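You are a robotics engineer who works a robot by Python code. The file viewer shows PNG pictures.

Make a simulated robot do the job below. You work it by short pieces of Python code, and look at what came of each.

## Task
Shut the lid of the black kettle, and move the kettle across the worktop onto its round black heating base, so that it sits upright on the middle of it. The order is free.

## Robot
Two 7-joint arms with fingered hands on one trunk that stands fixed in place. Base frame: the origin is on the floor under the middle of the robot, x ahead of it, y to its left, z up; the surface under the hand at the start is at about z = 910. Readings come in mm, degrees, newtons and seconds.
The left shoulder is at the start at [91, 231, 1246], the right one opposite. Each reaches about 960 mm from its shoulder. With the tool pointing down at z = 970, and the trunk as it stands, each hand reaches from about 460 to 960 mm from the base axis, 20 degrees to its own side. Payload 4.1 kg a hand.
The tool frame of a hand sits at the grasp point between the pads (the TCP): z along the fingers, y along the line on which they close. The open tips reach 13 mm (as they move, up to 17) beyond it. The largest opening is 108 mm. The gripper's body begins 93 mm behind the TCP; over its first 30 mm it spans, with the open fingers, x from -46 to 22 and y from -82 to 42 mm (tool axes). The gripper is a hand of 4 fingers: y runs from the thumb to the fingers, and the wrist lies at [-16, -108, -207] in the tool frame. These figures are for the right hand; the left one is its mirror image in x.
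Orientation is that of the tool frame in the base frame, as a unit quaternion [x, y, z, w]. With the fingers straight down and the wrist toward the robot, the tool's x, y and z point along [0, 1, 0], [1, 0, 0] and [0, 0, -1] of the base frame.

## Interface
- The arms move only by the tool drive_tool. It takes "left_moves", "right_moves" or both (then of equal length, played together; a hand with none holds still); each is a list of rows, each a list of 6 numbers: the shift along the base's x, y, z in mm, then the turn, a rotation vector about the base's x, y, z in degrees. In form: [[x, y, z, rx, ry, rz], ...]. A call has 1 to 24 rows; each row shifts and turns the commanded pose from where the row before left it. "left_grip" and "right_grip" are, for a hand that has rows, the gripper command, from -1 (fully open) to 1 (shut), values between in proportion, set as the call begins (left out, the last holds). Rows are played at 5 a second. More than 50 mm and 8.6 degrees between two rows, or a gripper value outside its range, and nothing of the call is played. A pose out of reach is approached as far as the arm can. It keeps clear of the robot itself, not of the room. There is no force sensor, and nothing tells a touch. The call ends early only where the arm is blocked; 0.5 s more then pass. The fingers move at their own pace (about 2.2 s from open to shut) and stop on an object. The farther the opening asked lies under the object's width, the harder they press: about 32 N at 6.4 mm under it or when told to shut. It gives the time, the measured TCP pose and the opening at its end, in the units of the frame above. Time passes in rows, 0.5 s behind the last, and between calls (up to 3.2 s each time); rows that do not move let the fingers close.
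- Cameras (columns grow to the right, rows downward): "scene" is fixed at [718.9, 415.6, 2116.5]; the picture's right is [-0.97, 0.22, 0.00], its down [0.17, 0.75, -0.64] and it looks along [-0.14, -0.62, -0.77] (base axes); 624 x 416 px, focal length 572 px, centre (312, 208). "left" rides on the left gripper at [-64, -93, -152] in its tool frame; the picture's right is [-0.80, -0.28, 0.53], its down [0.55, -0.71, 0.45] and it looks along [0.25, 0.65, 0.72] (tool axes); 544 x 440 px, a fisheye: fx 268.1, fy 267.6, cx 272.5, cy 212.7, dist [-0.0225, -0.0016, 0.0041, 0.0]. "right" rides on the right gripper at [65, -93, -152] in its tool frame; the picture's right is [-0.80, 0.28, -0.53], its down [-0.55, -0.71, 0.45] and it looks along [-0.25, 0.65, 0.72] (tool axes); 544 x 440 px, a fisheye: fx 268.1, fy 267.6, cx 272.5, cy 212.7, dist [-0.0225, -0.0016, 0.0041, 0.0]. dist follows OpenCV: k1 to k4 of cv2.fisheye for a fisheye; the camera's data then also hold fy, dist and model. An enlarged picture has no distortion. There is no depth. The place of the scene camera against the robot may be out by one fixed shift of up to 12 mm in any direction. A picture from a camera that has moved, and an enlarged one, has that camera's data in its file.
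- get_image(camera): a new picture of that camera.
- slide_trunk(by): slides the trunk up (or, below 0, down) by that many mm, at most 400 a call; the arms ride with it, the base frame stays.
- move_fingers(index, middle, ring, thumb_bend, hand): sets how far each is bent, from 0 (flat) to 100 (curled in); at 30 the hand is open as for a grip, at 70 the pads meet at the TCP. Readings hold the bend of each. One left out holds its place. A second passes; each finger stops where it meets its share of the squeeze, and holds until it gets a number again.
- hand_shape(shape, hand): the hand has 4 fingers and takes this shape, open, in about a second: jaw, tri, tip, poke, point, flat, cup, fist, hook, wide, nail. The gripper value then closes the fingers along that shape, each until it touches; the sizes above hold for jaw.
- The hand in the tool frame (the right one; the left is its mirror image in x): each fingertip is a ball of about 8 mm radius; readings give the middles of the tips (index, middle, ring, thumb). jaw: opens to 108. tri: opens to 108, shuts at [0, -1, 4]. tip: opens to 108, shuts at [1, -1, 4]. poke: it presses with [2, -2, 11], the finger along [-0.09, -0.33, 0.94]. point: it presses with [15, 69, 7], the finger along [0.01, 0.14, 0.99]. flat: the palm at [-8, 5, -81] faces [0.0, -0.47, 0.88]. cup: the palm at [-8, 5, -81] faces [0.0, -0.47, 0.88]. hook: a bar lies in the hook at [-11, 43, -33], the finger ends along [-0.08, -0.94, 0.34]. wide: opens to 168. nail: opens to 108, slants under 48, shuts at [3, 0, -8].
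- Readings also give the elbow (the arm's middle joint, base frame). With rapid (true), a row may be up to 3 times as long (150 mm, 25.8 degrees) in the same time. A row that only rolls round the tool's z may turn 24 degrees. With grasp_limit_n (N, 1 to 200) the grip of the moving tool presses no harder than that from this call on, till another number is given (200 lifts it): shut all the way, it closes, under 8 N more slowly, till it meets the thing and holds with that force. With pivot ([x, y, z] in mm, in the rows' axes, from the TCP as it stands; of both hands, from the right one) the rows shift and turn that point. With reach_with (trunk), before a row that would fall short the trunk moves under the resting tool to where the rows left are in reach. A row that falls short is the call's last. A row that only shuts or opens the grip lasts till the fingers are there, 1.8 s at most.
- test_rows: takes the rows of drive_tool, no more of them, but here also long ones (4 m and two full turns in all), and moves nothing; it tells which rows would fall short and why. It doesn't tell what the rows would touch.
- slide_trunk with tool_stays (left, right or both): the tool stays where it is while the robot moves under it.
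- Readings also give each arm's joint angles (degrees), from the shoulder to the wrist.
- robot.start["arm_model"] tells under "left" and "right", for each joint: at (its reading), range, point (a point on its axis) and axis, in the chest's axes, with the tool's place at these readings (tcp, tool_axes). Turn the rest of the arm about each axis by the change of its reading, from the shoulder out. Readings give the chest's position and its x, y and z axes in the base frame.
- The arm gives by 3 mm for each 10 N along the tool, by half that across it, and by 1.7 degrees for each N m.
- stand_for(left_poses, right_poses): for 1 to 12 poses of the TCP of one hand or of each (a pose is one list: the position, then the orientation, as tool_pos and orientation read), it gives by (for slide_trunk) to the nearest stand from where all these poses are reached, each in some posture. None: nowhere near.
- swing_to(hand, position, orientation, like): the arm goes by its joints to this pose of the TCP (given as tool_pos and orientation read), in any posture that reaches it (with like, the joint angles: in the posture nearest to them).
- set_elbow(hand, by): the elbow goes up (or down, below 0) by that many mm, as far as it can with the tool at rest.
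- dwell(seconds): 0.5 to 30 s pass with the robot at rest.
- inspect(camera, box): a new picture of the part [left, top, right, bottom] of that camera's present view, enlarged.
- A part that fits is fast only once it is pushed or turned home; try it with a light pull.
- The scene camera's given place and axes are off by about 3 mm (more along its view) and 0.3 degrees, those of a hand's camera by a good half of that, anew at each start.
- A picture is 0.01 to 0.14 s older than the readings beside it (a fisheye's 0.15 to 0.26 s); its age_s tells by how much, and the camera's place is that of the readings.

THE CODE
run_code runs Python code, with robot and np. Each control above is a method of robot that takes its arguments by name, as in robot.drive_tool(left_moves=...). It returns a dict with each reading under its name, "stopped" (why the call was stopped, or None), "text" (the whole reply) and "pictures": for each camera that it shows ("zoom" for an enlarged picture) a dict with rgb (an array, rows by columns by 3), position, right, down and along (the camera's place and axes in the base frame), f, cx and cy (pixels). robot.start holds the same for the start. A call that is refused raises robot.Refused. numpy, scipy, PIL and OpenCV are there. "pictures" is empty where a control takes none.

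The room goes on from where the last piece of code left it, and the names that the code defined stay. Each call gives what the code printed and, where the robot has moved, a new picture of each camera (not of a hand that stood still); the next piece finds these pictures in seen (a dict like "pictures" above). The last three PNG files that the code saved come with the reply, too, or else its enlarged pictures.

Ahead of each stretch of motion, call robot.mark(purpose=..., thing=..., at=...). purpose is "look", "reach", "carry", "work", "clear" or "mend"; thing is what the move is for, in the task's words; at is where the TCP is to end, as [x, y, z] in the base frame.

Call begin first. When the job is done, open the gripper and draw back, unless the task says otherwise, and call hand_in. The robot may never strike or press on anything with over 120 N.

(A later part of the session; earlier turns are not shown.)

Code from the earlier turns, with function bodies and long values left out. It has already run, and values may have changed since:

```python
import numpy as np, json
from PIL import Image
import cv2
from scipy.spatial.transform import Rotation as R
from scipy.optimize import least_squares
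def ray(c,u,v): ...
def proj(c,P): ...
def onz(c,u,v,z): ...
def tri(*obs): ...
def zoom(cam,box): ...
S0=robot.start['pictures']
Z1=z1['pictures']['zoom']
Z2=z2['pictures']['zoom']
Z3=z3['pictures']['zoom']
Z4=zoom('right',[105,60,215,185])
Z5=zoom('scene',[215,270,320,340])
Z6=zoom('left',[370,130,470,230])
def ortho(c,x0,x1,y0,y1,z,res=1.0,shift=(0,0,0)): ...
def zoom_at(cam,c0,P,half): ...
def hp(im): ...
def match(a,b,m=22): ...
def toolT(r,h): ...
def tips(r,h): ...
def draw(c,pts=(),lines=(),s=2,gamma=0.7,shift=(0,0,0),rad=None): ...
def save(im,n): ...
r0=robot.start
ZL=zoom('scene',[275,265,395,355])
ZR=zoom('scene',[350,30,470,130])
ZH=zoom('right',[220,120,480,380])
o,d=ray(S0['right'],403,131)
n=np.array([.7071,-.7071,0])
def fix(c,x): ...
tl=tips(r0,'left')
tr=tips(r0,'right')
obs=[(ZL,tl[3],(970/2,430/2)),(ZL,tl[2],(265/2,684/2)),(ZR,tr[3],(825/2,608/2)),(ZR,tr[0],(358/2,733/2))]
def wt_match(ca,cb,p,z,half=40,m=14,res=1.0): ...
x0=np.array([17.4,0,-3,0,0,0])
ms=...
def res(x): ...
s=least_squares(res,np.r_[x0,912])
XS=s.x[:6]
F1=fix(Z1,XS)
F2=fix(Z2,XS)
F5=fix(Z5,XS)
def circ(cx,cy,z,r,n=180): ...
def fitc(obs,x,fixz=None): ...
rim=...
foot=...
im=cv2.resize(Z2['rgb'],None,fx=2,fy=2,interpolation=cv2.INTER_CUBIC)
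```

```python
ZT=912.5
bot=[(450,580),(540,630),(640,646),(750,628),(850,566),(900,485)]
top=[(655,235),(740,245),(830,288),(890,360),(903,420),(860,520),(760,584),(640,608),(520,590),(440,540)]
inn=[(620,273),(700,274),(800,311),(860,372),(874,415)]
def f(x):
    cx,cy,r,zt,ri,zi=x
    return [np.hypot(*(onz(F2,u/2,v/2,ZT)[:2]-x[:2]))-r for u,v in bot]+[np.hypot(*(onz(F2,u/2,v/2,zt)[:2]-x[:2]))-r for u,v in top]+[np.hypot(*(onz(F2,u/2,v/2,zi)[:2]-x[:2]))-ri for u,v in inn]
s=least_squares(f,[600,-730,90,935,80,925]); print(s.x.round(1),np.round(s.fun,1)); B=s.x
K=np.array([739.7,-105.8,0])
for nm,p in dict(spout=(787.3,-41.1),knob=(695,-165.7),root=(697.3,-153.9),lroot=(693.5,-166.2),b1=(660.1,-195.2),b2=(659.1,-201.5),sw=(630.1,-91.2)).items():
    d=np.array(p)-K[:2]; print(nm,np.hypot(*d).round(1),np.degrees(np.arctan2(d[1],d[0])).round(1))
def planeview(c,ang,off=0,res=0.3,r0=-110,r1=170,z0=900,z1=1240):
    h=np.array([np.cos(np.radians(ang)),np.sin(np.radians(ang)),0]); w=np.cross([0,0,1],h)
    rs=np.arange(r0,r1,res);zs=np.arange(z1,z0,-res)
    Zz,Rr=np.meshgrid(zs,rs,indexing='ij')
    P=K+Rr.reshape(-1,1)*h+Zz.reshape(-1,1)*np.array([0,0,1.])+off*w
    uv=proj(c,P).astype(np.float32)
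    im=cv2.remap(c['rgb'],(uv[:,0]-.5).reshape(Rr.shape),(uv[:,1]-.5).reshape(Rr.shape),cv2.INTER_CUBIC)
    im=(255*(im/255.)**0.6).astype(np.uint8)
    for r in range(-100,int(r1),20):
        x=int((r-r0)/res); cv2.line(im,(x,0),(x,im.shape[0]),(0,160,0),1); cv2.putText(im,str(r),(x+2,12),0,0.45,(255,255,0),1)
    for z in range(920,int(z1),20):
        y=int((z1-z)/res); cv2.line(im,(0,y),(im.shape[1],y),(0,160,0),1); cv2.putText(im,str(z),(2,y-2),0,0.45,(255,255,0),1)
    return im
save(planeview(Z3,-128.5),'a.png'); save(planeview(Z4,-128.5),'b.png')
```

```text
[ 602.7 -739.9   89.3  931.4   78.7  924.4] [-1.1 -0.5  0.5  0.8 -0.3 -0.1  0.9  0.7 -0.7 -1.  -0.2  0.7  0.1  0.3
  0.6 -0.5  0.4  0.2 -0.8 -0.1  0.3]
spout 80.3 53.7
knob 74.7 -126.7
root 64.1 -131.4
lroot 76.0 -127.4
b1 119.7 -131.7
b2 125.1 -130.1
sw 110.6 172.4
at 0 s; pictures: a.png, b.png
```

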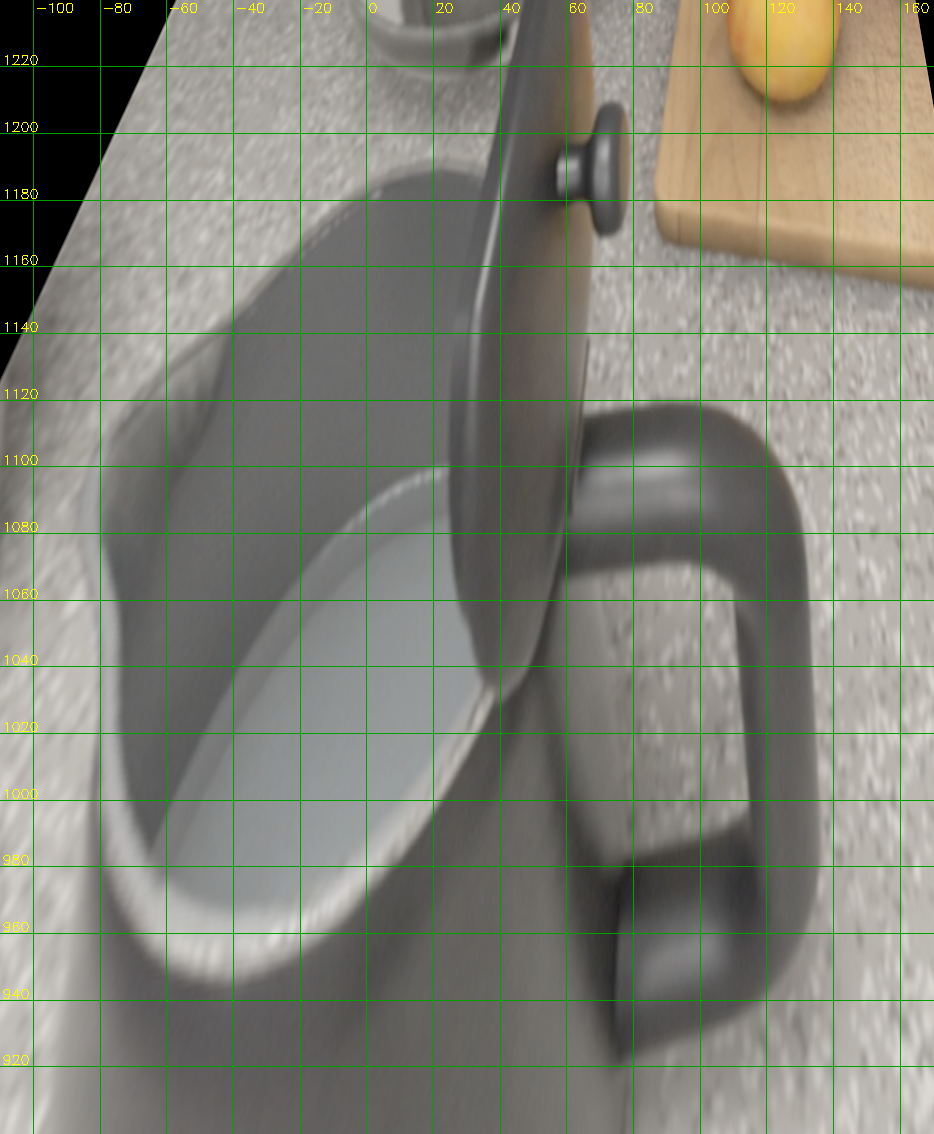

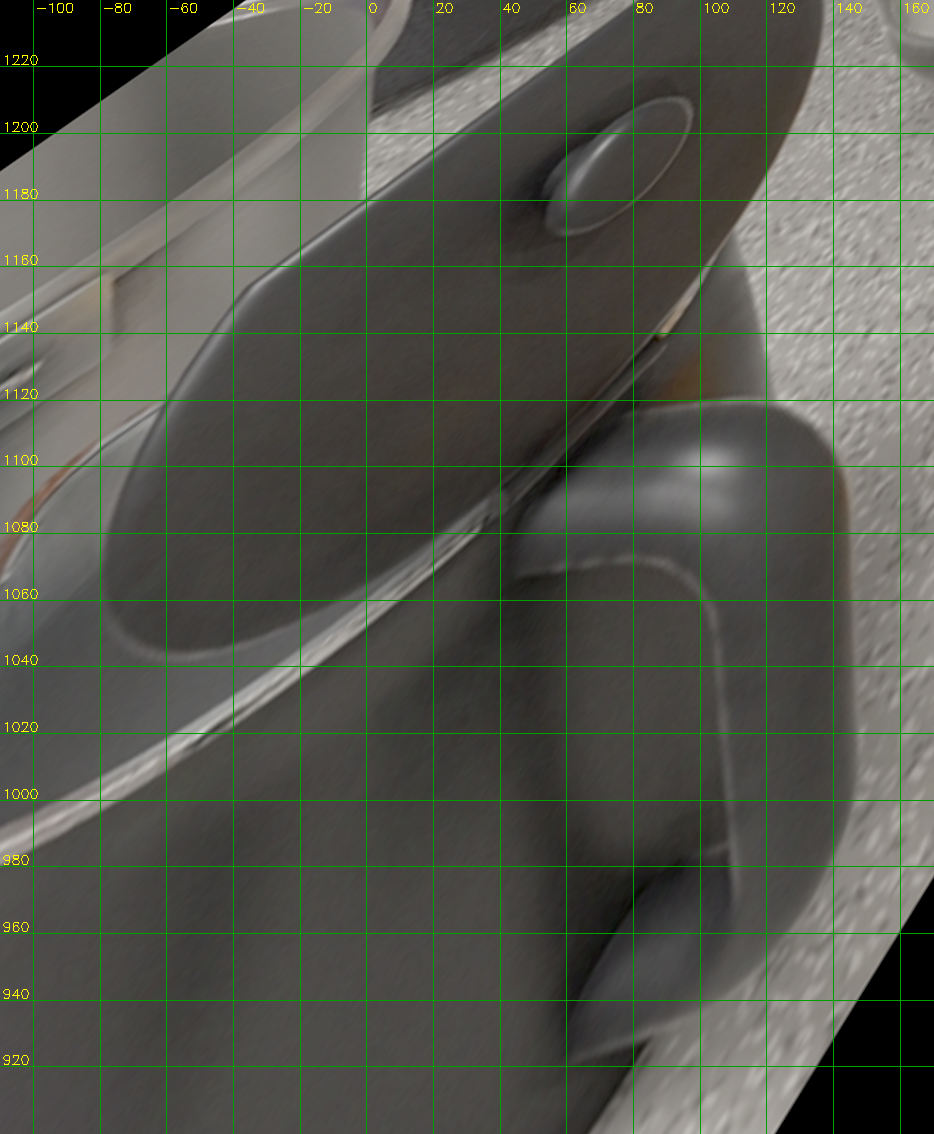

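```python
FR=fix(ZR,XS); M,p=toolT(r0,'right')
def T(P): return ((np.array(P)-p)@M).round(1)
for nm,a,b in [('PIP',(447,610),(232,250)),('DIP',(397,700),(190,283)),('thb',(808,305),(445,395)),('thM',(830,483),(185,590)),('thI',(838,571),(100,697))]:
    P,e=tri((FR,a[0]/2,a[1]/2),(ZH,b[0]/2,b[1]/2)); print(nm,T(P),e)
def on_toolx(c,u,v,x):
    o,d=ray(c,u,v); o=(o-p)@M; d=d@M; return (o+d*(x-o[0])/d[0]).round(1)
for x in (8,12,16): print('iMCP',on_toolx(FR,522/2,415/2,x))
for x in (-10,-6): print('mMCP',on_toolx(FR,475/2,350/2,x))
print('mPIP',on_toolx(FR,332/2,550/2,0),'mDIP',on_toolx(FR,316/2,656/2,0))
water=[(F1,2,[(400,503),(450,435),(520,398),(600,392),(680,415)]),(Z3,2,[(222,578),(250,525),(310,480),(380,466)])]
print('water',fitc(water,[740,-105,1000,65]))
n=np.array([.7071,-.7071,0]);t=np.array([-.7071,-.7071,0])
for uv in [(655,135),(780,10)]:
    P=onz(F2,uv[0]/2,uv[1]/2,ZT); print('wall',P.round(0),P@n)
print('base n',B[:2]@n[:2])
for uv in [(885,150),(945,190),(1030,140),(1052,100)]: print('bottle foot',onz(F2,uv[0]/2,uv[1]/2,ZT).round(0))
FS=fix(S0['scene'],XS)
print('lemon',tri((FS,244,232),(S0['left'],518,155),(S0['right'],254,220)))
print('apple1',tri((FS,201,278),(S0['left'],455,149),(S0['right'],235,168)))
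print('apple2',tri((FS,200,242),(S0['left'],484,129),(S0['right'],263,190)))
for uv in [(117,232),(197,221),(215,279),(131,298)]: print('scale',onz(S0['right'],*uv,930).round(0))
print('sponge',onz(FS,426,180,940).round(0))
print('door handle',tri((FS,157,272),(S0['left'],262,44)),tri((FS,112,318),(S0['left'],218,58)),tri((FS,128,199),(S0['left'],262,44)),tri((FS,73,248),(S0['left'],218,58)))
```

```text
PIP [ 20.6  46.9 -39.3] [0.6, 0.6]
DIP [ 19.1  55.9 -13.6] [0.4, 0.4]
thb [  13.3  -31.1 -103.8] [1.0, 1.0]
thM [ 13.6 -45.  -53.4] [0.6, 0.6]
thI [  6.9 -55.2 -20.7] [0.7, 0.7]
iMCP [  8.   30.4 -82.1]
iMCP [ 12.   32.1 -85.4]
iMCP [ 16.   33.8 -88.7]
mMCP [-10.   36.  -87.4]
mMCP [ -6.   37.7 -90.6]
mPIP [  0.   68.6 -44.8] mDIP [  0.   69.8 -13.8]
water (array([ 737.9, -104.4,  974.6,   67.9]), np.float64(1.0))
wall [ 572. -901.  912.] 1041.3620662639928
wall [ 514. -959.  912.] 1041.1833131089847
base n 949.3511253395108
bottle foot [ 491. -874.  912.]
bottle foot [ 474. -848.  912.]
bottle foot [ 437. -867.  912.]
bottle foot [ 424. -887.  912.]
lemon (array([ 707.9, -474.8,  963. ]), [1.6, 1.4, 0.4])
apple1 (array([ 826. , -356.8,  966.5]), [1.5, 1.8, 0.9])
apple2 (array([ 817.7, -462. ,  967.8]), [1.3, 1.4, 1.4])
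scale [ 480. -200.  930.]
scale [ 628. -347.  930.]
scale [ 516. -456.  930.]
scale [ 370. -306.  930.]
sponge [ 189. -557.  940.]
door handle (array([ 856.1,  -98.7, 1384.7]), [2.3, 2.3]) (array([ 923.1,  -37.2, 1386.8]), [1.3, 1.3]) (array([ 869.2, -140.6, 1423.9]), [61.0, 61.0]) (array([ 946. ,  -77.4, 1420.8]), [54.9, 54.9])
at 0 s; pictures: none, as the robot has not moved
```

```python
from scipy.spatial.transform import Slerp
from scipy.interpolate import CubicSpline, PchipInterpolator
HA=-128.0
hd=np.array([np.cos(np.radians(HA)),np.sin(np.radians(HA)),0]); wd=np.cross([0,0,1],hd); UP=np.array([0,0,1.])
def kp(r,z,w=0): return K+r*hd+z*UP+w*wd
def ori(h,p):
    h,p=np.radians([h,p]); z=np.array([np.cos(h)*np.cos(p),np.sin(h)*np.cos(p),-np.sin(p)]); y=np.array([np.sin(h),-np.cos(h),0])
    return np.stack([np.cross(y,z),y,z],1)
def pose(P,Mx,local=(0,0,0)): return (np.array(P,float)-Mx@np.array(local,float),Mx)
def rows_of(poses):
    out=[]
    for (p0,M0),(p1,M1) in zip(poses[:-1],poses[1:]):
        out.append([float(v) for v in np.r_[p1-p0,np.degrees(R.from_matrix(M1@M0.T).as_rotvec())]])
    return out
def path(wps,step=35,ang=6.5,ease=True,nmin=2):
    P=np.array([w[0] for w in wps]); Rs=R.from_matrix(np.array([w[1] for w in wps]))
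    d=[max(np.linalg.norm(P[i+1]-P[i])/step,np.degrees((Rs[i+1]*Rs[i].inv()).magnitude())/ang,1e-3) for i in range(len(P)-1)]
    s=np.r_[0,np.cumsum(d)]; f=PchipInterpolator(s,P) ; sl=Slerp(s,Rs)
    n=max(nmin,int(np.ceil(s[-1]))+(2 if ease else 0))
    w=np.ones(n)
    if ease and n>=4: w[0]=w[-1]=0.35; w[1]=w[-2]=min(0.75,1)
    u=np.clip(np.r_[0,np.cumsum(w)]/w.sum()*s[-1],0,s[-1])
    return [(f(x),sl(x).as_matrix()) for x in u]
def cur(r,h='right'):
    M,p=toolT(r,h); return (p,M)
TIP=np.array([2.7,0.6,3.5])
pre=pose(kp(112,1200),ori(40,35),TIP); shut=pose(kp(-16,1144),ori(40,55),TIP)
HL=np.array([0,1,-71.])
grasp=pose(kp(122,1055),ori(40,0),HL)
def moved(ps,dh,dst,dz):
    Rz=R.from_euler('z',dh,degrees=True).as_matrix()
    return (np.array([dst[0],dst[1],dz])+Rz@(ps[0]-K),Rz@ps[1])
pregrasp=pose(kp(190,1065),ori(40,0),HL)
for dh in (-50,-65,-80):
    seq=[cur(r0),pre,shut,pose(kp(100,1200),ori(40,35),TIP),pregrasp,grasp,moved(grasp,0,K,70),moved(grasp,dh,B,60),moved(grasp,dh,B,12)]
    print(dh,robot.test_rows(right_moves=rows_of(seq))['text'])
    pl=seq[-1]; print('TCP',pl[0].round(),'wrist',(pl[0]+pl[1]@[-16,-108,-207]).round(),'knuckle',(pl[0]+pl[1]@[0,80,-40]).round())
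```

```text
-50 right hand would fall short: row 4, 5, 6, 7 (row 4: joint 5 at its end (1 is at the shoulder); short by 61.0 mm and 16.0 degrees; another posture of the arm reaches the last pose; with reach_with the robot looks for a place from which the rows are in reach)
right fingertips at the last pose, as now bent (base frame): [[542.0, -815.0, 1077.0], [542.0, -816.0, 1058.0], [538.0, -815.0, 1040.0], [562.0, -694.0, 1061.0]]
TCP [ 551. -756. 1067.] wrist [ 366. -613. 1051.] knuckle [ 498. -827. 1067.]
-65 right hand would fall short: row 4, 5, 6, 7, 8 (row 4: joint 5 at its end (1 is at the shoulder); short by 61.0 mm and 16.0 degrees; another posture of the arm reaches the last pose; with reach_with the robot looks for a place from which the rows are in reach)
right fingertips at the last pose, as now bent (base frame): [[525.0, -797.0, 1077.0], [524.0, -798.0, 1058.0], [521.0, -796.0, 1040.0], [575.0, -686.0, 1061.0]]
TCP [ 549. -742. 1067.] wrist [ 407. -556. 1051.] knuckle [ 479. -797. 1067.]
-80 right hand would fall short: row 4, 5, 6, 7, 8 (row 4: joint 5 at its end (1 is at the shoulder); short by 61.0 mm and 16.0 degrees; another posture of the arm reaches the last pose; with reach_with the robot looks for a place from which the rows are in reach)
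right fingertips at the last pose, as now bent (base frame): [[512.0, -775.0, 1077.0], [511.0, -776.0, 1058.0], [508.0, -774.0, 1040.0], [589.0, -681.0, 1061.0]]
TCP [ 550. -728. 1067.] wrist [ 461. -512. 1051.] knuckle [ 468. -763. 1067.]
at 0 s; pictures: scene
```

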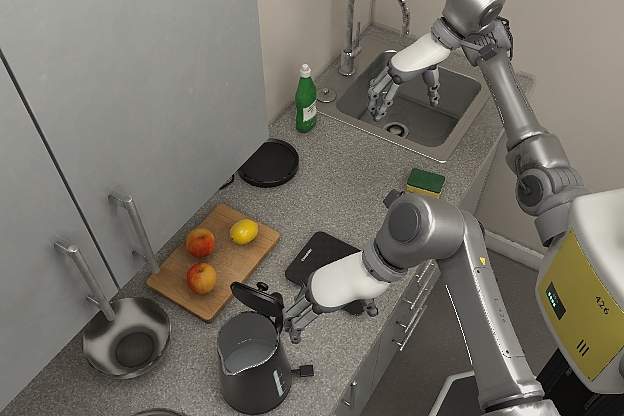

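```python
AM=r0['arm_model']
CP=np.array(r0['chest position']); CA=np.array(r0['chest axes']).T
def fk(q,h='right',cp=None,full=False):
    m=AM[h]; cp=CP if cp is None else cp
    Rm=np.eye(3);t=np.zeros(3);pts=[]
    for i in range(7):
        pt=np.array(m['point'][i]); ax=np.array(m['axis'][i]); ax=ax/np.linalg.norm(ax)
        pts.append(cp+CA@(Rm@pt+t))
        Ri=R.from_rotvec(ax*np.radians(q[i]-m['at'][i])).as_matrix()
        t=Rm@(pt-Ri@pt)+t; Rm=Rm@Ri
    p=cp+CA@(Rm@np.array(m['tcp'])+t); Mx=CA@Rm@np.array(m['tool_axes']).T
    return (p,Mx,np.array(pts)) if full else (p,Mx)
def ik(ps,q0,h='right',cp=None,elbow_z=None,lim=True,w=0.003):
    rg=np.array(AM[h]['range']); q0=np.array(q0,float)
    def f(q):
        p,Mx,pts=fk(q,h,cp,True)
        r=list(p-ps[0])+list(np.degrees(R.from_matrix(Mx@ps[1].T).as_rotvec())*3)+list((q-q0)*w)
        if elbow_z is not None: r.append((pts[3][2]-elbow_z)*0.2)
        return r
    s=least_squares(f,np.clip(q0,rg[:,0]+.1,rg[:,1]-.1),bounds=(rg[:,0],rg[:,1])) if lim else least_squares(f,q0)
    return s.x,np.linalg.norm(s.fun[:6]),fk(s.x,h,cp,True)[2][3]
np.set_printoptions(suppress=True,precision=1,linewidth=160)
q0=np.array(r0['right_joint angles']); print(fk(q0)[0])
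seq=[cur(r0),pre,shut,pose(kp(100,1200),ori(40,35),TIP),pregrasp,grasp,moved(grasp,0,K,70),moved(grasp,-60,B,60),moved(grasp,-60,B,12)]
q=q0
for a,b in zip(seq[:-1],seq[1:]):
    for ps in path([a,b],60,12,False)[1:]:
        q,e,el=ik(ps,q,lim=False)
    print(q,round(e,1),el)
for nm,ps in (('pre',pre),('shut',shut),('pregrasp',pregrasp),('grasp',grasp),('place',seq[-1])):
    for ez in (1300,1200,1100,1000):
        q,e,el=ik(ps,[20,60,0,100,0,-30,0],elbow_z=ez,lim=False); print(nm,ez,q,round(e,1),el)
```

```text
[ 355.8 -388.4 1368.4]
[ -42.1  151.7   49.1  111.2 -125.7   43.6  -13.1] 0.0 [ 262.2 -424.1 1487.6]
[-53.8 174.2  54.5  79.6 -93.7  47.4 -48.5] 0.0 [ 356.2 -298.  1453.2]
[ -47.1  150.8   55.6  109.4 -125.3   46.6  -16.6] 0.0 [ 273.8 -431.8 1472.2]
[ -88.7  154.5   66.1  118.5 -196.9   76.    38.6] 0.0 [ 349.7 -462.7 1302.4]
[ -89.4  163.8   69.2  108.7 -192.8   74.8   37.6] 0.0 [ 384.5 -413.1 1285.6]
[ -81.7  158.9   71.2  112.6 -185.4   71.3   33.4] 0.0 [ 366.  -427.3 1332.5]
[ -88.1  118.4   58.5  101.8 -178.    74.8   36.3] 0.0 [ 149.9 -590.9 1334.3]
[ -94.4  124.5   56.6   98.3 -179.6   77.1   44.8] 0.0 [ 185.7 -582.6 1318.7]
pre 1300 [ 81.2  75.5 -77.2 134.2  30.6 -75.  160.4] 0.0 [ 317.6 -537.9 1300. ]
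pre 1200 [ 61.2  65.7 -50.2 133.3  29.5 -86.2 145.8] 0.0 [ 337.2 -528.2 1200. ]
pre 1100 [ 50.1  50.2 -31.7 131.8  23.8 -97.2 129.1] 0.0 [ 357.6 -479.6 1100. ]
pre 1000 [  45.2   24.4  -13.5  128.6    8.3 -107.8  101.4] 0.0 [ 377.5 -349.4 1000. ]
shut 1300 [ 90.4  50.5 -81.1 110.2  47.9 -84.5 145.5] 0.0 [ 429.  -406.8 1300. ]
shut 1200 [ 74.8  42.8 -59.  108.2  37.7 -97.5 132.4] 0.0 [ 439.9 -392.6 1200. ]
shut 1100 [  62.9   28.1  -38.6  104.6   20.5 -107.8  113.6] 0.0 [ 438.9 -331.2 1100. ]
shut 1000 [  56.3   -4.1   -6.4   96.4  -18.8 -106.5   74.9] 1.2 [ 401.5 -151.3 1021. ]
pregrasp 1300 [  92.1   60.4 -137.5  116.5  -31.4  -82.   238.8] 0.0 [ 386.6 -471.7 1300. ]
pregrasp 1200 [  65.7   67.7 -101.9  116.1  -36.8  -71.   218.1] 0.0 [ 331.2 -533.3 1200. ]
pregrasp 1100 [ 80.  -41.2 100.6 127.1  20.3 -74.2   4.6] 0.0 [ 314.    48.8 1100. ]
pregrasp 1000 [ 47.7 -41.4  59.1 126.8  18.1 -64.   24.4] 0.0 [ 261.9   20.6 1000. ]
grasp 1300 [  95.    49.1 -138.5  109.6  -22.5  -82.5  242.2] 0.0 [ 428.7 -407.2 1300. ]
grasp 1200 [104.5 -34.6 132.8 117.8  20.  -71.5 -16.9] 0.0 [ 343.4   55.2 1200. ]
grasp 1100 [ 79.8 -45.2  97.3 118.7  19.8 -61.6   3. ] 0.0 [ 292.8   64.2 1100. ]
grasp 1000 [ 45.1 -43.2  51.2 117.4  14.4 -51.5  25.9] 0.0 [ 248.4   29.2 1000. ]
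place 1300 [ 97.3  34.2 140.4 108.1  17.3 -67.6 -41.1] 0.0 [ 452.3 -351.  1300. ]
place 1200 [ 85.4  18.2 124.  109.   19.  -57.3 -17.1] 0.0 [ 471.6 -279.1 1200. ]
place 1100 [ 71.8   8.1 107.  108.8  15.4 -47.8   6.2] 0.0 [ 451.7 -243.3 1100. ]
place 1000 [ 54.8   2.9  86.5 107.    5.1 -38.9  35.6] 0.0 [ 398.6 -239.3 1000. ]
at 0 s; pictures: none, as the robot has not moved
```

```python
rng=np.random.default_rng(0); RG=np.array(AM['right']['range'])
def sols(ps,h='right',cp=None,N=60):
    out=[]
    for _ in range(N):
        q,e,el=ik(ps,rng.uniform(RG[:,0],RG[:,1]),h,cp,w=1e-4)
        if e<1: out.append((q,el,np.min(np.minimum(q-RG[:,0],RG[:,1]-q))))
    out.sort(key=lambda o:(o[0][5]>0,o[0][4]>0,o[1][2]))
    last=None
    for q,el,m in out:
        if last is None or np.abs(q-last).max()>14: print('  ',q,el,round(m)); last=q
for nm,ps in (('pre',pre),('shut',shut),('grasp',grasp),('place',seq[-1])):
    print(nm); sols(ps,N=45)
```

```text
pre
   [138.1 -23.  133.3 118.7 -47.8 -59.1 -13.9] [ 306.    54.4 1390.4] 0
   [  45.9   33.6  -19.4  129.8   14.6 -105.1  111.6] [ 372.3 -401.2 1026.8] 10
   [ 51.9  54.  -35.3 132.2  25.5 -94.9 133.1] [ 353.2 -494.1 1121.4] 12
   [ 71.1  72.  -63.9 133.9  30.7 -80.  154. ] [ 326.  -537.9 1256.1] 10
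   [ 87.1  76.7 -84.7 134.3  30.2 -72.4 163.6] [ 313.5 -535.6 1321.8] 8
   [ 101.8   77.6 -103.3  134.1   28.7  -66.5  171.4] [ 304.6 -524.  1371.8] 1
   [  45.6   24.6    9.2  123.6 -164.   107.3  -98.3] [ 378.4 -361.2 1007.5] 0
   [  47.2   37.5   -0.5  121.8 -154.5  102.7  -83.7] [ 371.2 -429.5 1052.3] 10
   [  57.2   59.7  -23.6  119.8 -140.4   89.5  -59.9] [ 348.6 -514.2 1173.3] 24
   [  68.1   68.9  -40.7  119.5 -135.5   81.2  -49. ] [ 334.4 -531.7 1246.6] 24
   [  85.7   75.2  -64.4  119.6 -132.3   72.1  -38.2] [ 319.7 -530.  1324.9] 24
   [ 100.8   76.4  -83.7  119.6 -131.4   65.7  -30.7] [ 310.3 -517.1 1377.5] 24
   [ 136.    65.4 -130.1  118.9 -133.    48.3   -6.6] [ 289.7 -431.8 1507. ] 17
   [  55.   -17.4   41.4  130.6  164.   104.1 -148.2] [ 369.6  -95.  1006.5] 0
shut
   [  57.3   -9.7    0.1   94.8  -25.4 -104.    68.7] [ 393.  -117.4 1025. ] 11
   [  56.9    8.3  -18.8   99.2   -3.7 -110.2   89.2] [ 420.3 -223.4 1033.7] 5
   [ 59.5 -17.2   9.6  93.3 -34.  -99.4  60.9] [ 379.2  -73.4 1035.7] 6
   [  60.8   23.5  -33.7  103.3   15.  -109.4  107.9] [ 435.9 -307.9 1078.8] 6
   [  71.2   39.7  -53.5  107.4   34.  -100.6  128.1] [ 441.1 -381.6 1172.9] 14
   [ 98.2  51.8 -91.5 110.7  51.2 -78.2 150.5] [ 421.5 -401.1 1342.6] 22
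   [ 117.9   49.1 -118.3  111.2   56.9  -60.7  162.4] [ 396.7 -357.3 1440.1] 10
   [  62.7   26.6  -17.8   97.  -164.   107.7  -89.2] [ 440.5 -330.1 1103.9] 0
   [  73.1   40.1  -39.    93.8 -144.9   98.6  -71.4] [ 443.3 -383.3 1193.3] 16
   [  89.4   48.8  -65.9   91.8 -128.5   84.7  -56.9] [ 433.3 -398.6 1298.6] 30
   [ 111.    49.5  -99.2   90.2 -113.3   66.1  -45.3] [ 410.2 -366.1 1410.1] 48
   [ 121.2   45.8 -115.6   89.4 -105.8   55.6  -41. ] [ 395.  -331.  1457.7] 31
   [ 137.5   31.  -147.    88.3  -86.4   31.2  -37.2] [ 358.5 -222.7 1523.1] 0
   [  56.3   -8.6   16.8  105.3  153.8  105.5 -131.2] [ 395.2 -134.9 1019. ] 10
   [  60.7  -23.    32.2  107.8  140.6   96.4 -145.3] [ 366.7  -49.3 1039.1] 0
grasp
   [ 16.4  -4.7  -6.6 109.8 -16.  -36.6 100.9] [ 206.3 -197.5  859. ] 18
   [ 18.5  17.4 -23.3 107.1 -30.9 -40.  139.3] [ 226.3 -332.8  877. ] 33
   [ 18.8 -18.6   5.6 112.4  -4.3 -38.7  74.8] [ 207.6 -112.   880.1] 4
   [ 28.2  39.  -44.3 106.5 -37.1 -50.4 172. ] [ 272.6 -446.6  960. ] 0
   [  44.9   53.   -69.7  107.3  -36.2  -61.4 -164.6] [ 325.  -494.7 1067.9] 7
   [  67.1   57.8  -99.9  108.4  -32.2  -71.5 -144.5] [ 374.9 -488.  1176.5] 28
   [ 100.5   44.5 -147.   110.1  -19.   -84.7 -110.5] [ 438.8 -373.8 1325. ] 0
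   [  16.3   -3.    12.5  109.8 -164.    36.6 -108.5] [ 207.4 -219.4  857.6] 0
   [  18.2  -15.4   22.9  108.1 -154.5   37.6 -131.1] [ 207.5 -141.7  870.4] 8
   [ 33.   45.8 -34.  117.3 164.   55.4 -23. ] [ 292.  -479.6 1007.6] 0
   [ 44.4  53.7 -50.6 118.1 162.   62.3  -7.2] [ 325.6 -500.2 1078.4] 2
   [ 76.6  57.6 -93.  118.1 163.3  76.   22.9] [ 394.7 -470.3 1229.2] 1
place
   [  9.   23.2  32.5  97.8 -35.7 -40.  134.5] [ 159.6 -403.3  880.9] 37
   [ 26.7   8.4  53.9 101.  -22.  -33.2  93.8] [ 268.4 -305.4  891.4] 31
   [  1.9  33.6  22.3  97.2 -37.5 -46.1 151.8] [ 112.4 -460.8  906. ] 20
   [ 43.4   3.   73.2 104.9  -4.9 -34.9  57.5] [ 351.9 -255.3  947.1] 26
   [  -8.9   63.1   -2.4   97.6  -31.6  -62.5 -172. ] [  57.1 -580.8 1041.7] 0
   [  -3.1   88.1  -32.    99.9  -21.   -73.  -144.3] [  88.2 -621.9 1186.5] 28
   [  19.9   97.1  -65.1  102.   -16.4  -76.2 -131.7] [ 122.6 -619.5 1247.3] 39
   [  60.5   98.9 -113.6  102.9  -14.1  -78.1 -122.1] [ 156.1 -609.6 1288.5] 33
   [  87.5   95.2 -147.   102.6  -11.4  -79.2 -114.1] [ 187.2 -596.7 1317.4] 0
   [ 73.5   9.  109.1 108.8  16.1 -48.8   3.4] [ 455.6 -245.9 1111.3] 32
   [ 91.4  25.1 131.9 108.7  18.9 -62.2 -28.4] [ 468.4 -309.  1249.5] 15
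   [  30.1    6.7   77.6  102.3 -164.    33.1 -129.8] [ 278.4 -297.8  895.8] 0
   [  78.    12.9  133.1   97.9 -141.9   51.2  149.1] [ 462.1 -258.4 1135.6] 14
   [ -1.6  38.4  36.1 107.7 164.   50.1 -47.5] [  85.4 -492.2  928.4] 0
   [ -7.9  54.3  23.6 107.7 162.3  58.9 -25.5] [  55.4 -558.2 1003.5] 2
   [-10.3  66.9  13.8 107.3 163.6  65.1 -10.3] [  53.2 -595.  1072.9] 0
at 0 s; pictures: none, as the robot has not moved
```

```python
ML0=ori(90,90); av=-hd
def oriL(yaw,gam):
    ax=np.cross([0,0,-1.],av)   # tilts the fingers toward the spout
    return R.from_rotvec(ax*np.radians(gam)).as_matrix()@R.from_euler('z',yaw,degrees=True).as_matrix()@ML0
TIPL=np.array([-2.7,0.6,3.5])
ql0=np.array(r0['left_joint angles'])
for yaw,g0,g1 in [(0,0,0),(-20,15,10),(-30,25,10),(0,25,10),(-38,30,15),(-20,30,15)]:
    sq=[cur(r0,'left'),pose(kp(115,1205),oriL(yaw,g0),TIPL),pose(kp(-16,1144),oriL(yaw,g1),TIPL)]
    q=ql0; print(yaw,g0,g1)
    for a,b in zip(sq[:-1],sq[1:]):
        for ps in path([a,b],60,12,False)[1:]: q,e,el=ik(ps,q,'left',lim=False)
        print('   ',q,round(e,1),el)
HP=np.array([[0,62,4],[0,-61,2],[0,80,-40],[25,40,-85],[-51,40,-85],[65,-93,-152],[-16,-108,-207],[-16,-76,-163]],float)
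def cup_d(P):
    P=np.atleast_2d(P); d=np.stack([718-P@n,P@t+185,1364-P[:,2]],1); return np.linalg.norm(np.maximum(d,0),axis=1).min()
pregrasp=pose(kp(200,1070),ori(40,0),HL)
for ez in (1150,1200):
    qg,e,el=ik(pregrasp,[67,58,-100,108,-32,-71,-145],elbow_z=ez); print(qg,e,el)
    for u in np.linspace(0,1,9):
        p_,M_,pts=fk(q0+(qg-q0)*u,full=True); W=HP@M_.T+p_
        print('  ',p_,'z',M_[:,2].round(1),'elbow',pts[3],'wrist',pts[5],'cup',round(cup_d(W)),'minz',W[:,2].min().round())
```

```text
0 0 0
    [108.5  13.7 -72.5  75.6  69.5 -89.   84.3] 0.0 [ 448.4  141.4 1352.5]
    [ 99.2  23.1 -75.9  77.3  64.9 -80.5  77.1] 0.0 [ 469.3  220.1 1310.1]
-20 15 10
    [109.5  14.3 -76.   79.6  64.7 -84.3  65.4] 0.0 [ 447.1  143.6 1358.4]
    [ 98.8  25.1 -77.2  81.   62.1 -73.8  58.6] 0.0 [ 469.4  233.6 1310.5]
-30 25 10
    [111.   13.4 -78.6  79.8  63.3 -83.1  54.3] 0.0 [ 442.9  134.8 1364.4]
    [ 97.8  26.2 -75.3  80.5  65.8 -69.7  46.9] 0.0 [ 469.8  242.5 1307.1]
0 25 10
    [114.3   7.  -84.1  74.8  60.2 -96.1  82.6] 0.0 [ 426.8   89.7 1366.3]
    [101.9  21.5 -81.7  78.9  60.  -82.8  79.1] 0.0 [ 466.2  204.4 1321.6]
-38 30 15
    [111.5  13.  -79.2  79.4  64.1 -81.9  45.1] 0.0 [ 441.2  131.4 1366.6]
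    [ 98.4  25.9 -75.9  80.3  66.6 -68.6  37.7] 0.0 [ 469.4  239.6 1310. ]
-20 30 15
    [113.4  10.4 -83.1  79.1  59.6 -88.6  64.1] 0.0 [ 434.2  112.  1369.5]
    [100.6  24.4 -80.6  81.9  59.9 -74.7  59.8] 0.0 [ 467.7  225.7 1319.2]
[  50.8   68.2  -82.9  117.2  -38.2  -65.  -151.8] 0.0001661257502500585 [ 295.2 -551.2 1150. ]
   [ 355.8 -388.4 1368.4] z [ 0. -0. -1.] elbow [  97.1 -598.9 1351.7] wrist [ 247.1 -404.4 1575.1] cup 203 minz 1365.0
   [ 424.6 -342.4 1338.8] z [ 0.1  0.3 -1. ] elbow [ 116.5 -607.5 1320.7] wrist [ 306.5 -425.1 1523.2] cup 142 minz 1331.0
   [ 482.1 -293.9 1318.6] z [ 0.1  0.5 -0.8] elbow [ 138.7 -611.9 1289.9] wrist [ 360.3 -433.5 1461.7] cup 111 minz 1304.0
   [ 532.3 -252.2 1304.6] z [ 0.1  0.8 -0.6] elbow [ 163.1 -611.9 1260. ] wrist [ 406.  -428.1 1393.6] cup 78 minz 1285.0
   [ 578.6 -223.  1288.1] z [ 0.2  0.9 -0.4] elbow [ 189.1 -607.3 1231.9] wrist [ 441.1 -409.4 1321.9] cup 82 minz 1267.0
   [ 621.1 -207.1 1258.9] z [ 0.3  0.9 -0.2] elbow [ 215.9 -598.5 1206.2] wrist [ 463.1 -379.6 1249.7] cup 88 minz 1237.0
   [ 655.3 -202.  1210.7] z [ 0.4  0.9 -0. ] elbow [ 242.8 -585.8 1183.7] wrist [ 470.8 -342.6 1179.6] cup 131 minz 1169.0
   [ 673.9 -205.4 1144.6] z [0.6 0.8 0. ] elbow [ 269.4 -569.9 1164.9] wrist [ 463.5 -303.2 1113.7] cup 201 minz 1093.0
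   [ 670.3 -217.  1070. ] z [ 0.8  0.6 -0. ] elbow [ 295.2 -551.2 1150. ] wrist [ 442.2 -267.1 1053.8] cup 275 minz 1019.0
[  64.1   69.5 -100.   117.4  -37.4  -70.1 -142.7] 4.626269684783608e-05 [ 320.4 -541.8 1200. ]
   [ 355.8 -388.4 1368.4] z [ 0. -0. -1.] elbow [  97.1 -598.9 1351.7] wrist [ 247.1 -404.4 1575.1] cup 203 minz 1365.0
   [ 427.6 -339.7 1338.4] z [ 0.1  0.3 -1. ] elbow [ 117.8 -607.  1322.1] wrist [ 309.5 -423.8 1522.2] cup 139 minz 1331.0
   [ 487.4 -287.6 1317.9] z [ 0.1  0.6 -0.8] elbow [ 142.6 -610.7 1293.6] wrist [ 366.2 -429.3 1459.5] cup 109 minz 1304.0
   [ 539.1 -242.  1303.1] z [ 0.1  0.8 -0.6] elbow [ 170.4 -609.5 1267.3] wrist [ 414.1 -419.6 1390.4] cup 79 minz 1286.0
   [ 586.3 -208.9 1284.4] z [ 0.2  0.9 -0.4] elbow [ 200.3 -603.6 1244.2] wrist [ 449.9 -396.1 1318.1] cup 88 minz 1268.0
   [ 628.7 -190.  1252.1] z [ 0.3  0.9 -0.2] elbow [ 231.1 -593.2 1225.4] wrist [ 471.  -362.9 1245.9] cup 98 minz 1224.0
   [ 661.1 -184.6 1201.3] z [ 0.4  0.9 -0. ] elbow [ 261.9 -579.  1211.4] wrist [ 476.1 -325.8 1176.3] cup 145 minz 1155.0
   [ 676.6 -193.  1136.2] z [0.6 0.8 0. ] elbow [ 291.9 -561.6 1202.8] wrist [ 465.7 -291.5 1111.6] cup 212 minz 1083.0
   [ 670.3 -217.  1070. ] z [ 0.8  0.6 -0. ] elbow [ 320.4 -541.8 1200. ] wrist [ 442.2 -267.1 1053.8] cup 275 minz 1019.0
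at 0 s; pictures: none, as the robot has not moved
```

```python
CMD={'left':cur(r0,'left'),'right':cur(r0,'right')}
def go(h,poses,grip=None,**kw):
    rows=rows_of(poses); a={h+'_moves':rows}
    if grip is not None: a[h+'_grip']=grip
    r=robot.drive_tool(**a,**kw); CMD[h]=poses[-1]; rep(r,h); return r
def rep(r,h):
    p_,M_=cur(r,h)
    print('stopped',r['stopped'],'pos',p_,'err',p_-CMD[h][0],'rot err',np.degrees(R.from_matrix(M_@CMD[h][1].T).as_rotvec()))
    print(' q',r[h+'_joint angles'],'elbow',r[h+'_elbow'],'chest',r['chest position']); print(' tips',r[h+'_fingertips'],'bend',r[h+'_bend'],'w',r[h+'_grip_width'])
preL=pose(kp(108,1196),oriL(-30,25),TIPL)
robot.mark(purpose='reach',thing='lid of the black kettle',at=[float(v) for v in preL[0]])
r=robot.hand_shape(shape='poke',hand='left'); print(r['text'])
TIPL=np.array(r['left_fingertips'][0])
preL=pose(kp(108,1196),oriL(-30,25),TIPL)
ps=path([CMD['left'],pose(kp(122,1270,-45),oriL(-22,18),TIPL),preL])
print(robot.test_rows(left_moves=rows_of(ps))['text'])
print(TIPL,len(ps)); print(np.array([[(x[0]-K)@hd,(x[0]-K)@wd,x[0][2]] for x in ps]))
```

```text
time_s: 1.6
left_tool_pos: [607.7, 1.6, 1336.6]
left_orientation: [0.707, 0.707, -0.001, -0.002]
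left_grip_width: 0.0
left_shape: poke
left_bend: [68.0, 92.0, 93.0, 100.0]
left_fingertips: [[-1.4, 5.2, 4.5], [10.2, -3.9, -48.5], [26.8, -6.6, -56.4], [-5.8, -1.3, -41.6]]
left_joint angles: [109.5, 43.6, -60.5, 104.1, 82.2, -100.8, 82.7]
left_elbow: [421.6, 330.0, 1416.9]
right_tool_pos: [359.5, -390.4, 1367.8]
right_orientation: [0.707, 0.707, 0.0, -0.001]
right_grip_width: 107.8
right_shape: jaw
right_bend: [30.0, 30.0, 30.0, 30.0]
right_fingertips: [[9.2, 61.2, 4.0], [-9.6, 62.7, 4.0], [-28.1, 62.4, -0.4], [-7.1, -61.0, 2.1]]
right_joint angles: [20.1, 106.3, 36.9, 106.5, -71.9, 103.7, -149.0]
right_elbow: [94.8, -598.4, 1352.5]
trunk travel left (down, up): [-725.0, 215.0]
chest position: [3.8, -2.3, 1217.0]
chest axes: [[1.0, 0.0, -0.003], [0.0, 1.0, 0.0017], [0.003, -0.0017, 1.0]]
every row is in reach
left fingertips at the last pose, as now bent (base frame): [[670.0, -189.0, 1195.0], [654.0, -194.0, 1249.0], [658.0, -181.0, 1262.0], [652.0, -205.0, 1235.0]]
[-1.4  5.2  4.5] 11
[[  -3.8 -169.8 1336.3]
 [   9.3 -159.5 1335.9]
 [  35.3 -138.4 1332.9]
 [  65.7 -112.5 1324.8]
 [  90.4  -89.6 1312.9]
 [ 109.   -70.5 1298.3]
 [ 120.6  -55.7 1282. ]
 [ 124.6  -43.6 1263.5]
 [ 120.7  -25.9 1236.2]
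 [ 113.6  -11.5 1212.1]
 [ 109.3   -5.3 1200.4]]
at 2 s; pictures: scene, left
```

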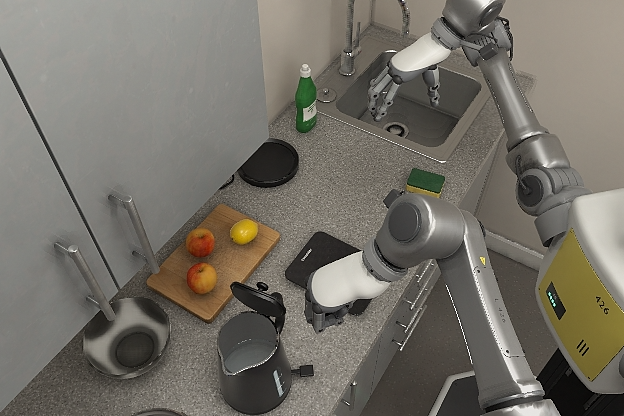

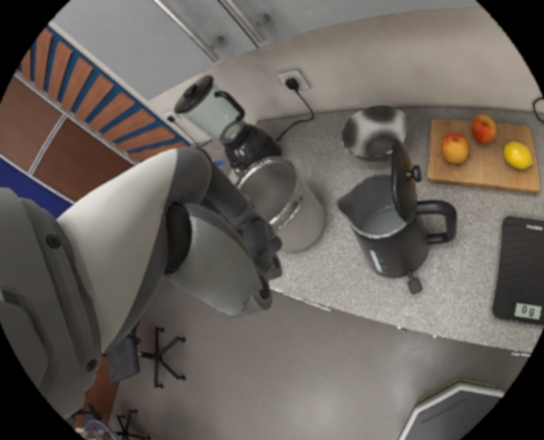

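```python
r=go('left',ps); rL=r
print('tip',[( (x-K)@hd,(x-K)@wd,x[2]) for x in tips(r,'left')[:1]])
```

```text
stopped None pos [ 666.1 -186.5 1199.9] err [-2.1  2.1 -0.5] rot err [ 0.1 -0.3  0.2]
 q [110.0, 15.3, -78.9, 84.0, 62.2, -83.9, 56.7] elbow [449.3, 148.0, 1362.0] chest [5.3, -4.0, 1217.8]
 tips [[-2.5, 0.1, 3.6], [9.5, -4.2, -50.2], [27.0, -6.9, -60.1], [-6.1, -3.9, -44.2]] bend [71.0, 93.0, 95.0, 100.0] w 0.0
tip [(np.float64(109.59440996310266), np.float64(-7.851515298011904), np.float64(1195.59520038872))]
at 5 s; pictures: scene, left
```

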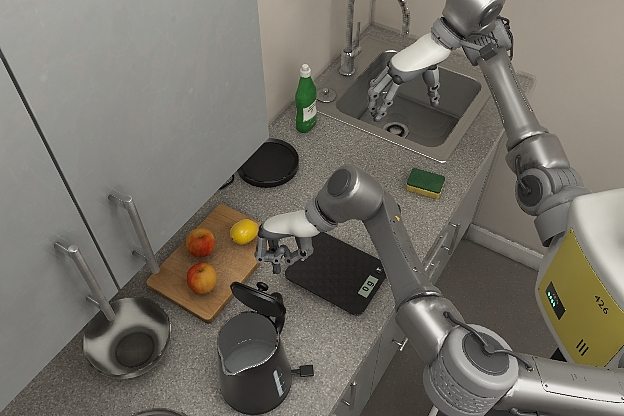

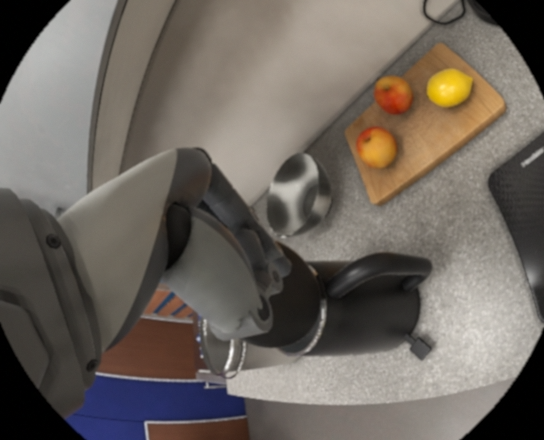

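```python
Z7=fix(zoom('scene',[222,240,322,330]),XS); Z8=zoom('left',[270,220,440,370]); Z9=zoom('right',[145,70,205,125])
print(seen['left']['position'])
save(draw(Z7,[tips(r,'left')[0],kp(76,1189)],[[kp(61,1109,-15),kp(61,1109,15)]],rad=8),'a.png')
save(draw(Z8,[],[[kp(61,1109,-15),kp(61,1109,15)],[kp(*x) for x in [(60,1092),(100,1096),(114,1090),(120,1075),(125,985),(120,972),(105,962),(75,950)]]]),'b.png')
save(draw(Z9,[kp(76,1189)],[[kp(61,1109,-15),kp(61,1109,15)]]),'c.png')
```

```text
[ 517.3 -243.9 1305.9]
at 5 s; pictures: a.png, b.png, c.png
```

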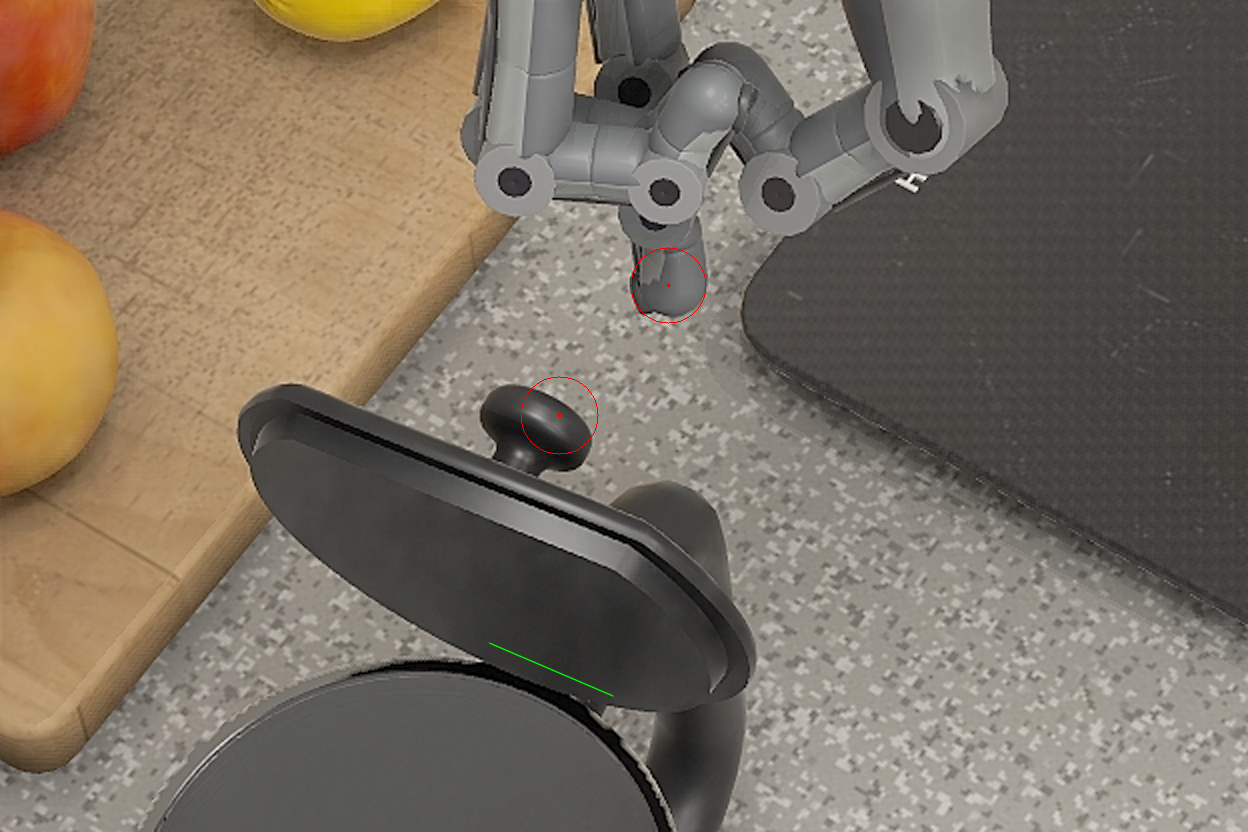

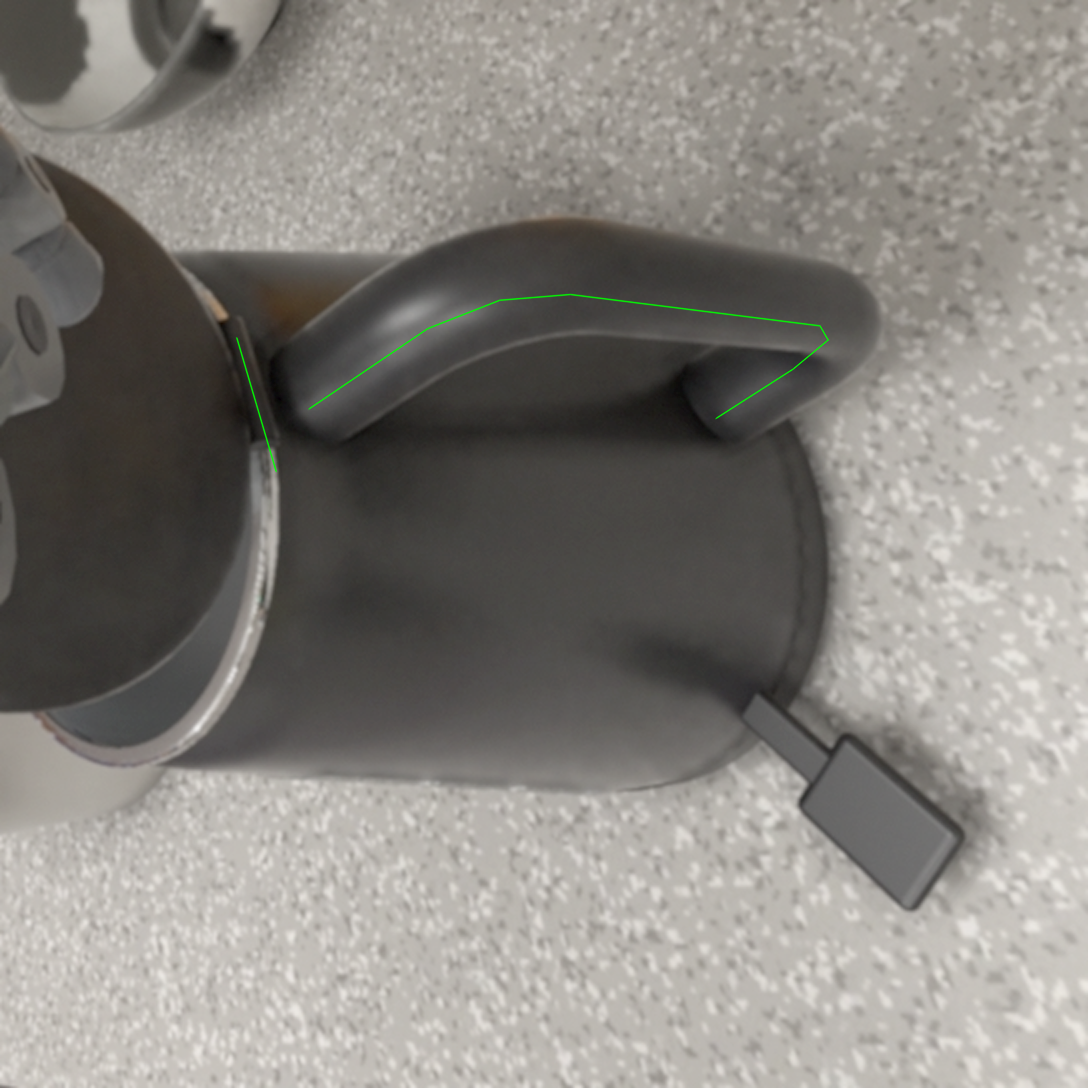

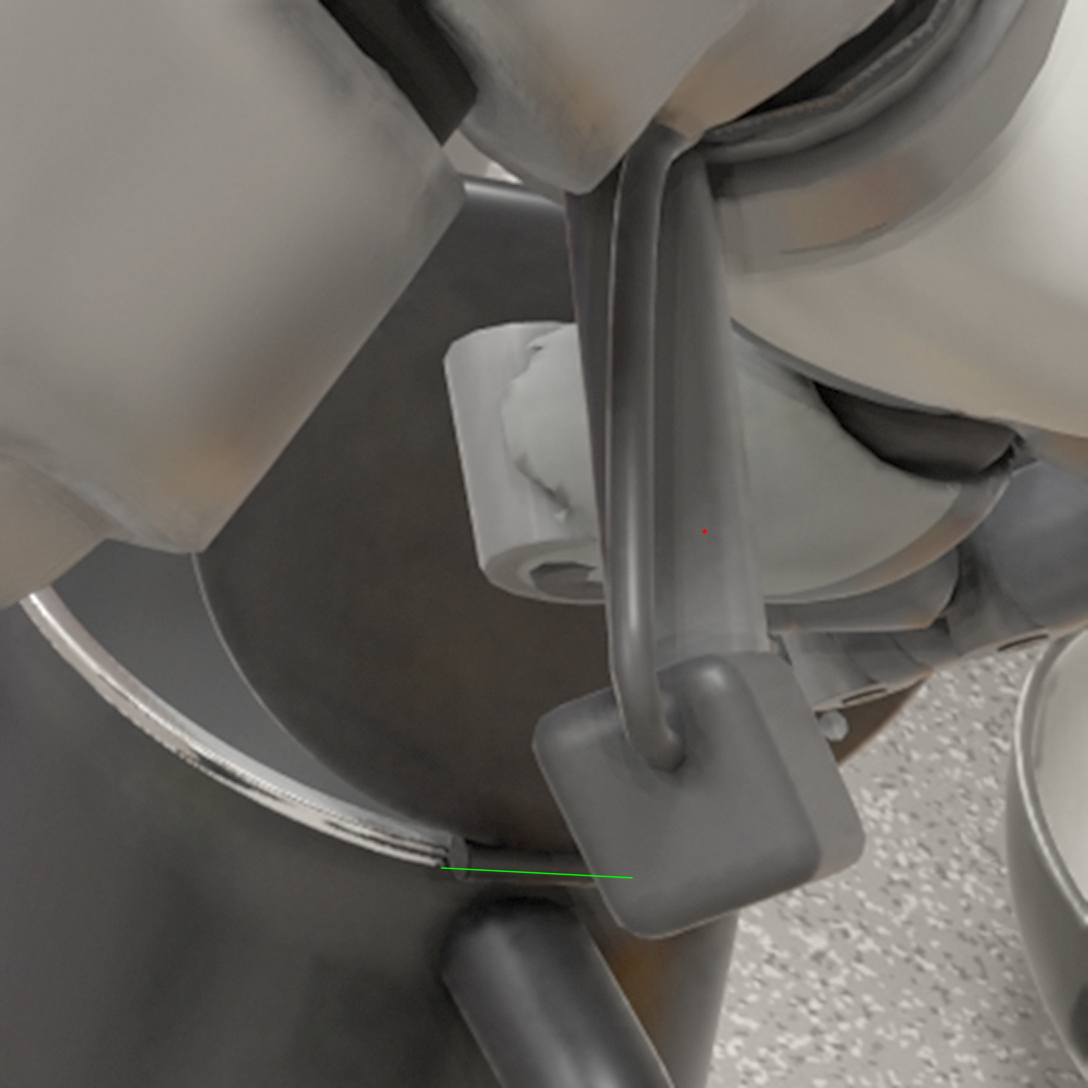

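```python
HA=-126.7
hd=np.array([np.cos(np.radians(HA)),np.sin(np.radians(HA)),0]); wd=np.cross([0,0,1],hd); av=-hd
TIPL=np.array([-2.5,0.1,3.6])
corr=np.array([1.5,-1.5,0.3])
ps=[CMD['left'],pose(kp(97,1192,-2)+corr,oriL(-30,25),TIPL)]
for al in [81.5,73,63,53,43,33,24,16,9,4,0.5]:
    th=np.radians(al+24.3)
    ps.append(pose(kp(61-84.5*np.cos(th),1109+84.5*np.sin(th))+corr,oriL(-30,10+15*al/81.5),TIPL))
robot.mark(purpose='work',thing='lid of the black kettle',at=[float(v) for v in ps[-1][0]])
r=go('left',ps)
def kc(x): return np.array([(x-K)@hd,(x-K)@wd,x[2]])
print('tip',kc(tips(r,'left')[0]))
Za=zoom('scene',[205,295,305,385]); Zb=zoom('right',[125,70,205,135]); Zc=zoom('left',[230,230,400,390])
```

```text
stopped None pos [ 748.7  -91.4 1148.8] err [-2.7  1.6  0.1] rot err [ 0.1  0.1 -0.1]
 q [97.3, 26.5, -74.5, 81.9, 64.9, -70.9, 47.4] elbow [470.7, 247.9, 1307.7] chest [2.7, -3.0, 1221.8]
 tips [[-2.5, 0.1, 3.6], [9.5, -4.2, -50.2], [27.0, -6.9, -60.1], [-6.1, -3.9, -44.2]] bend [71.0, 93.0, 95.0, 100.0] w 0.0
tip [ -15.1   -1.  1144.8]
at 8 s; pictures: scene, left, 067_zoom.png, 068_zoom.png, 069_zoom.png
```

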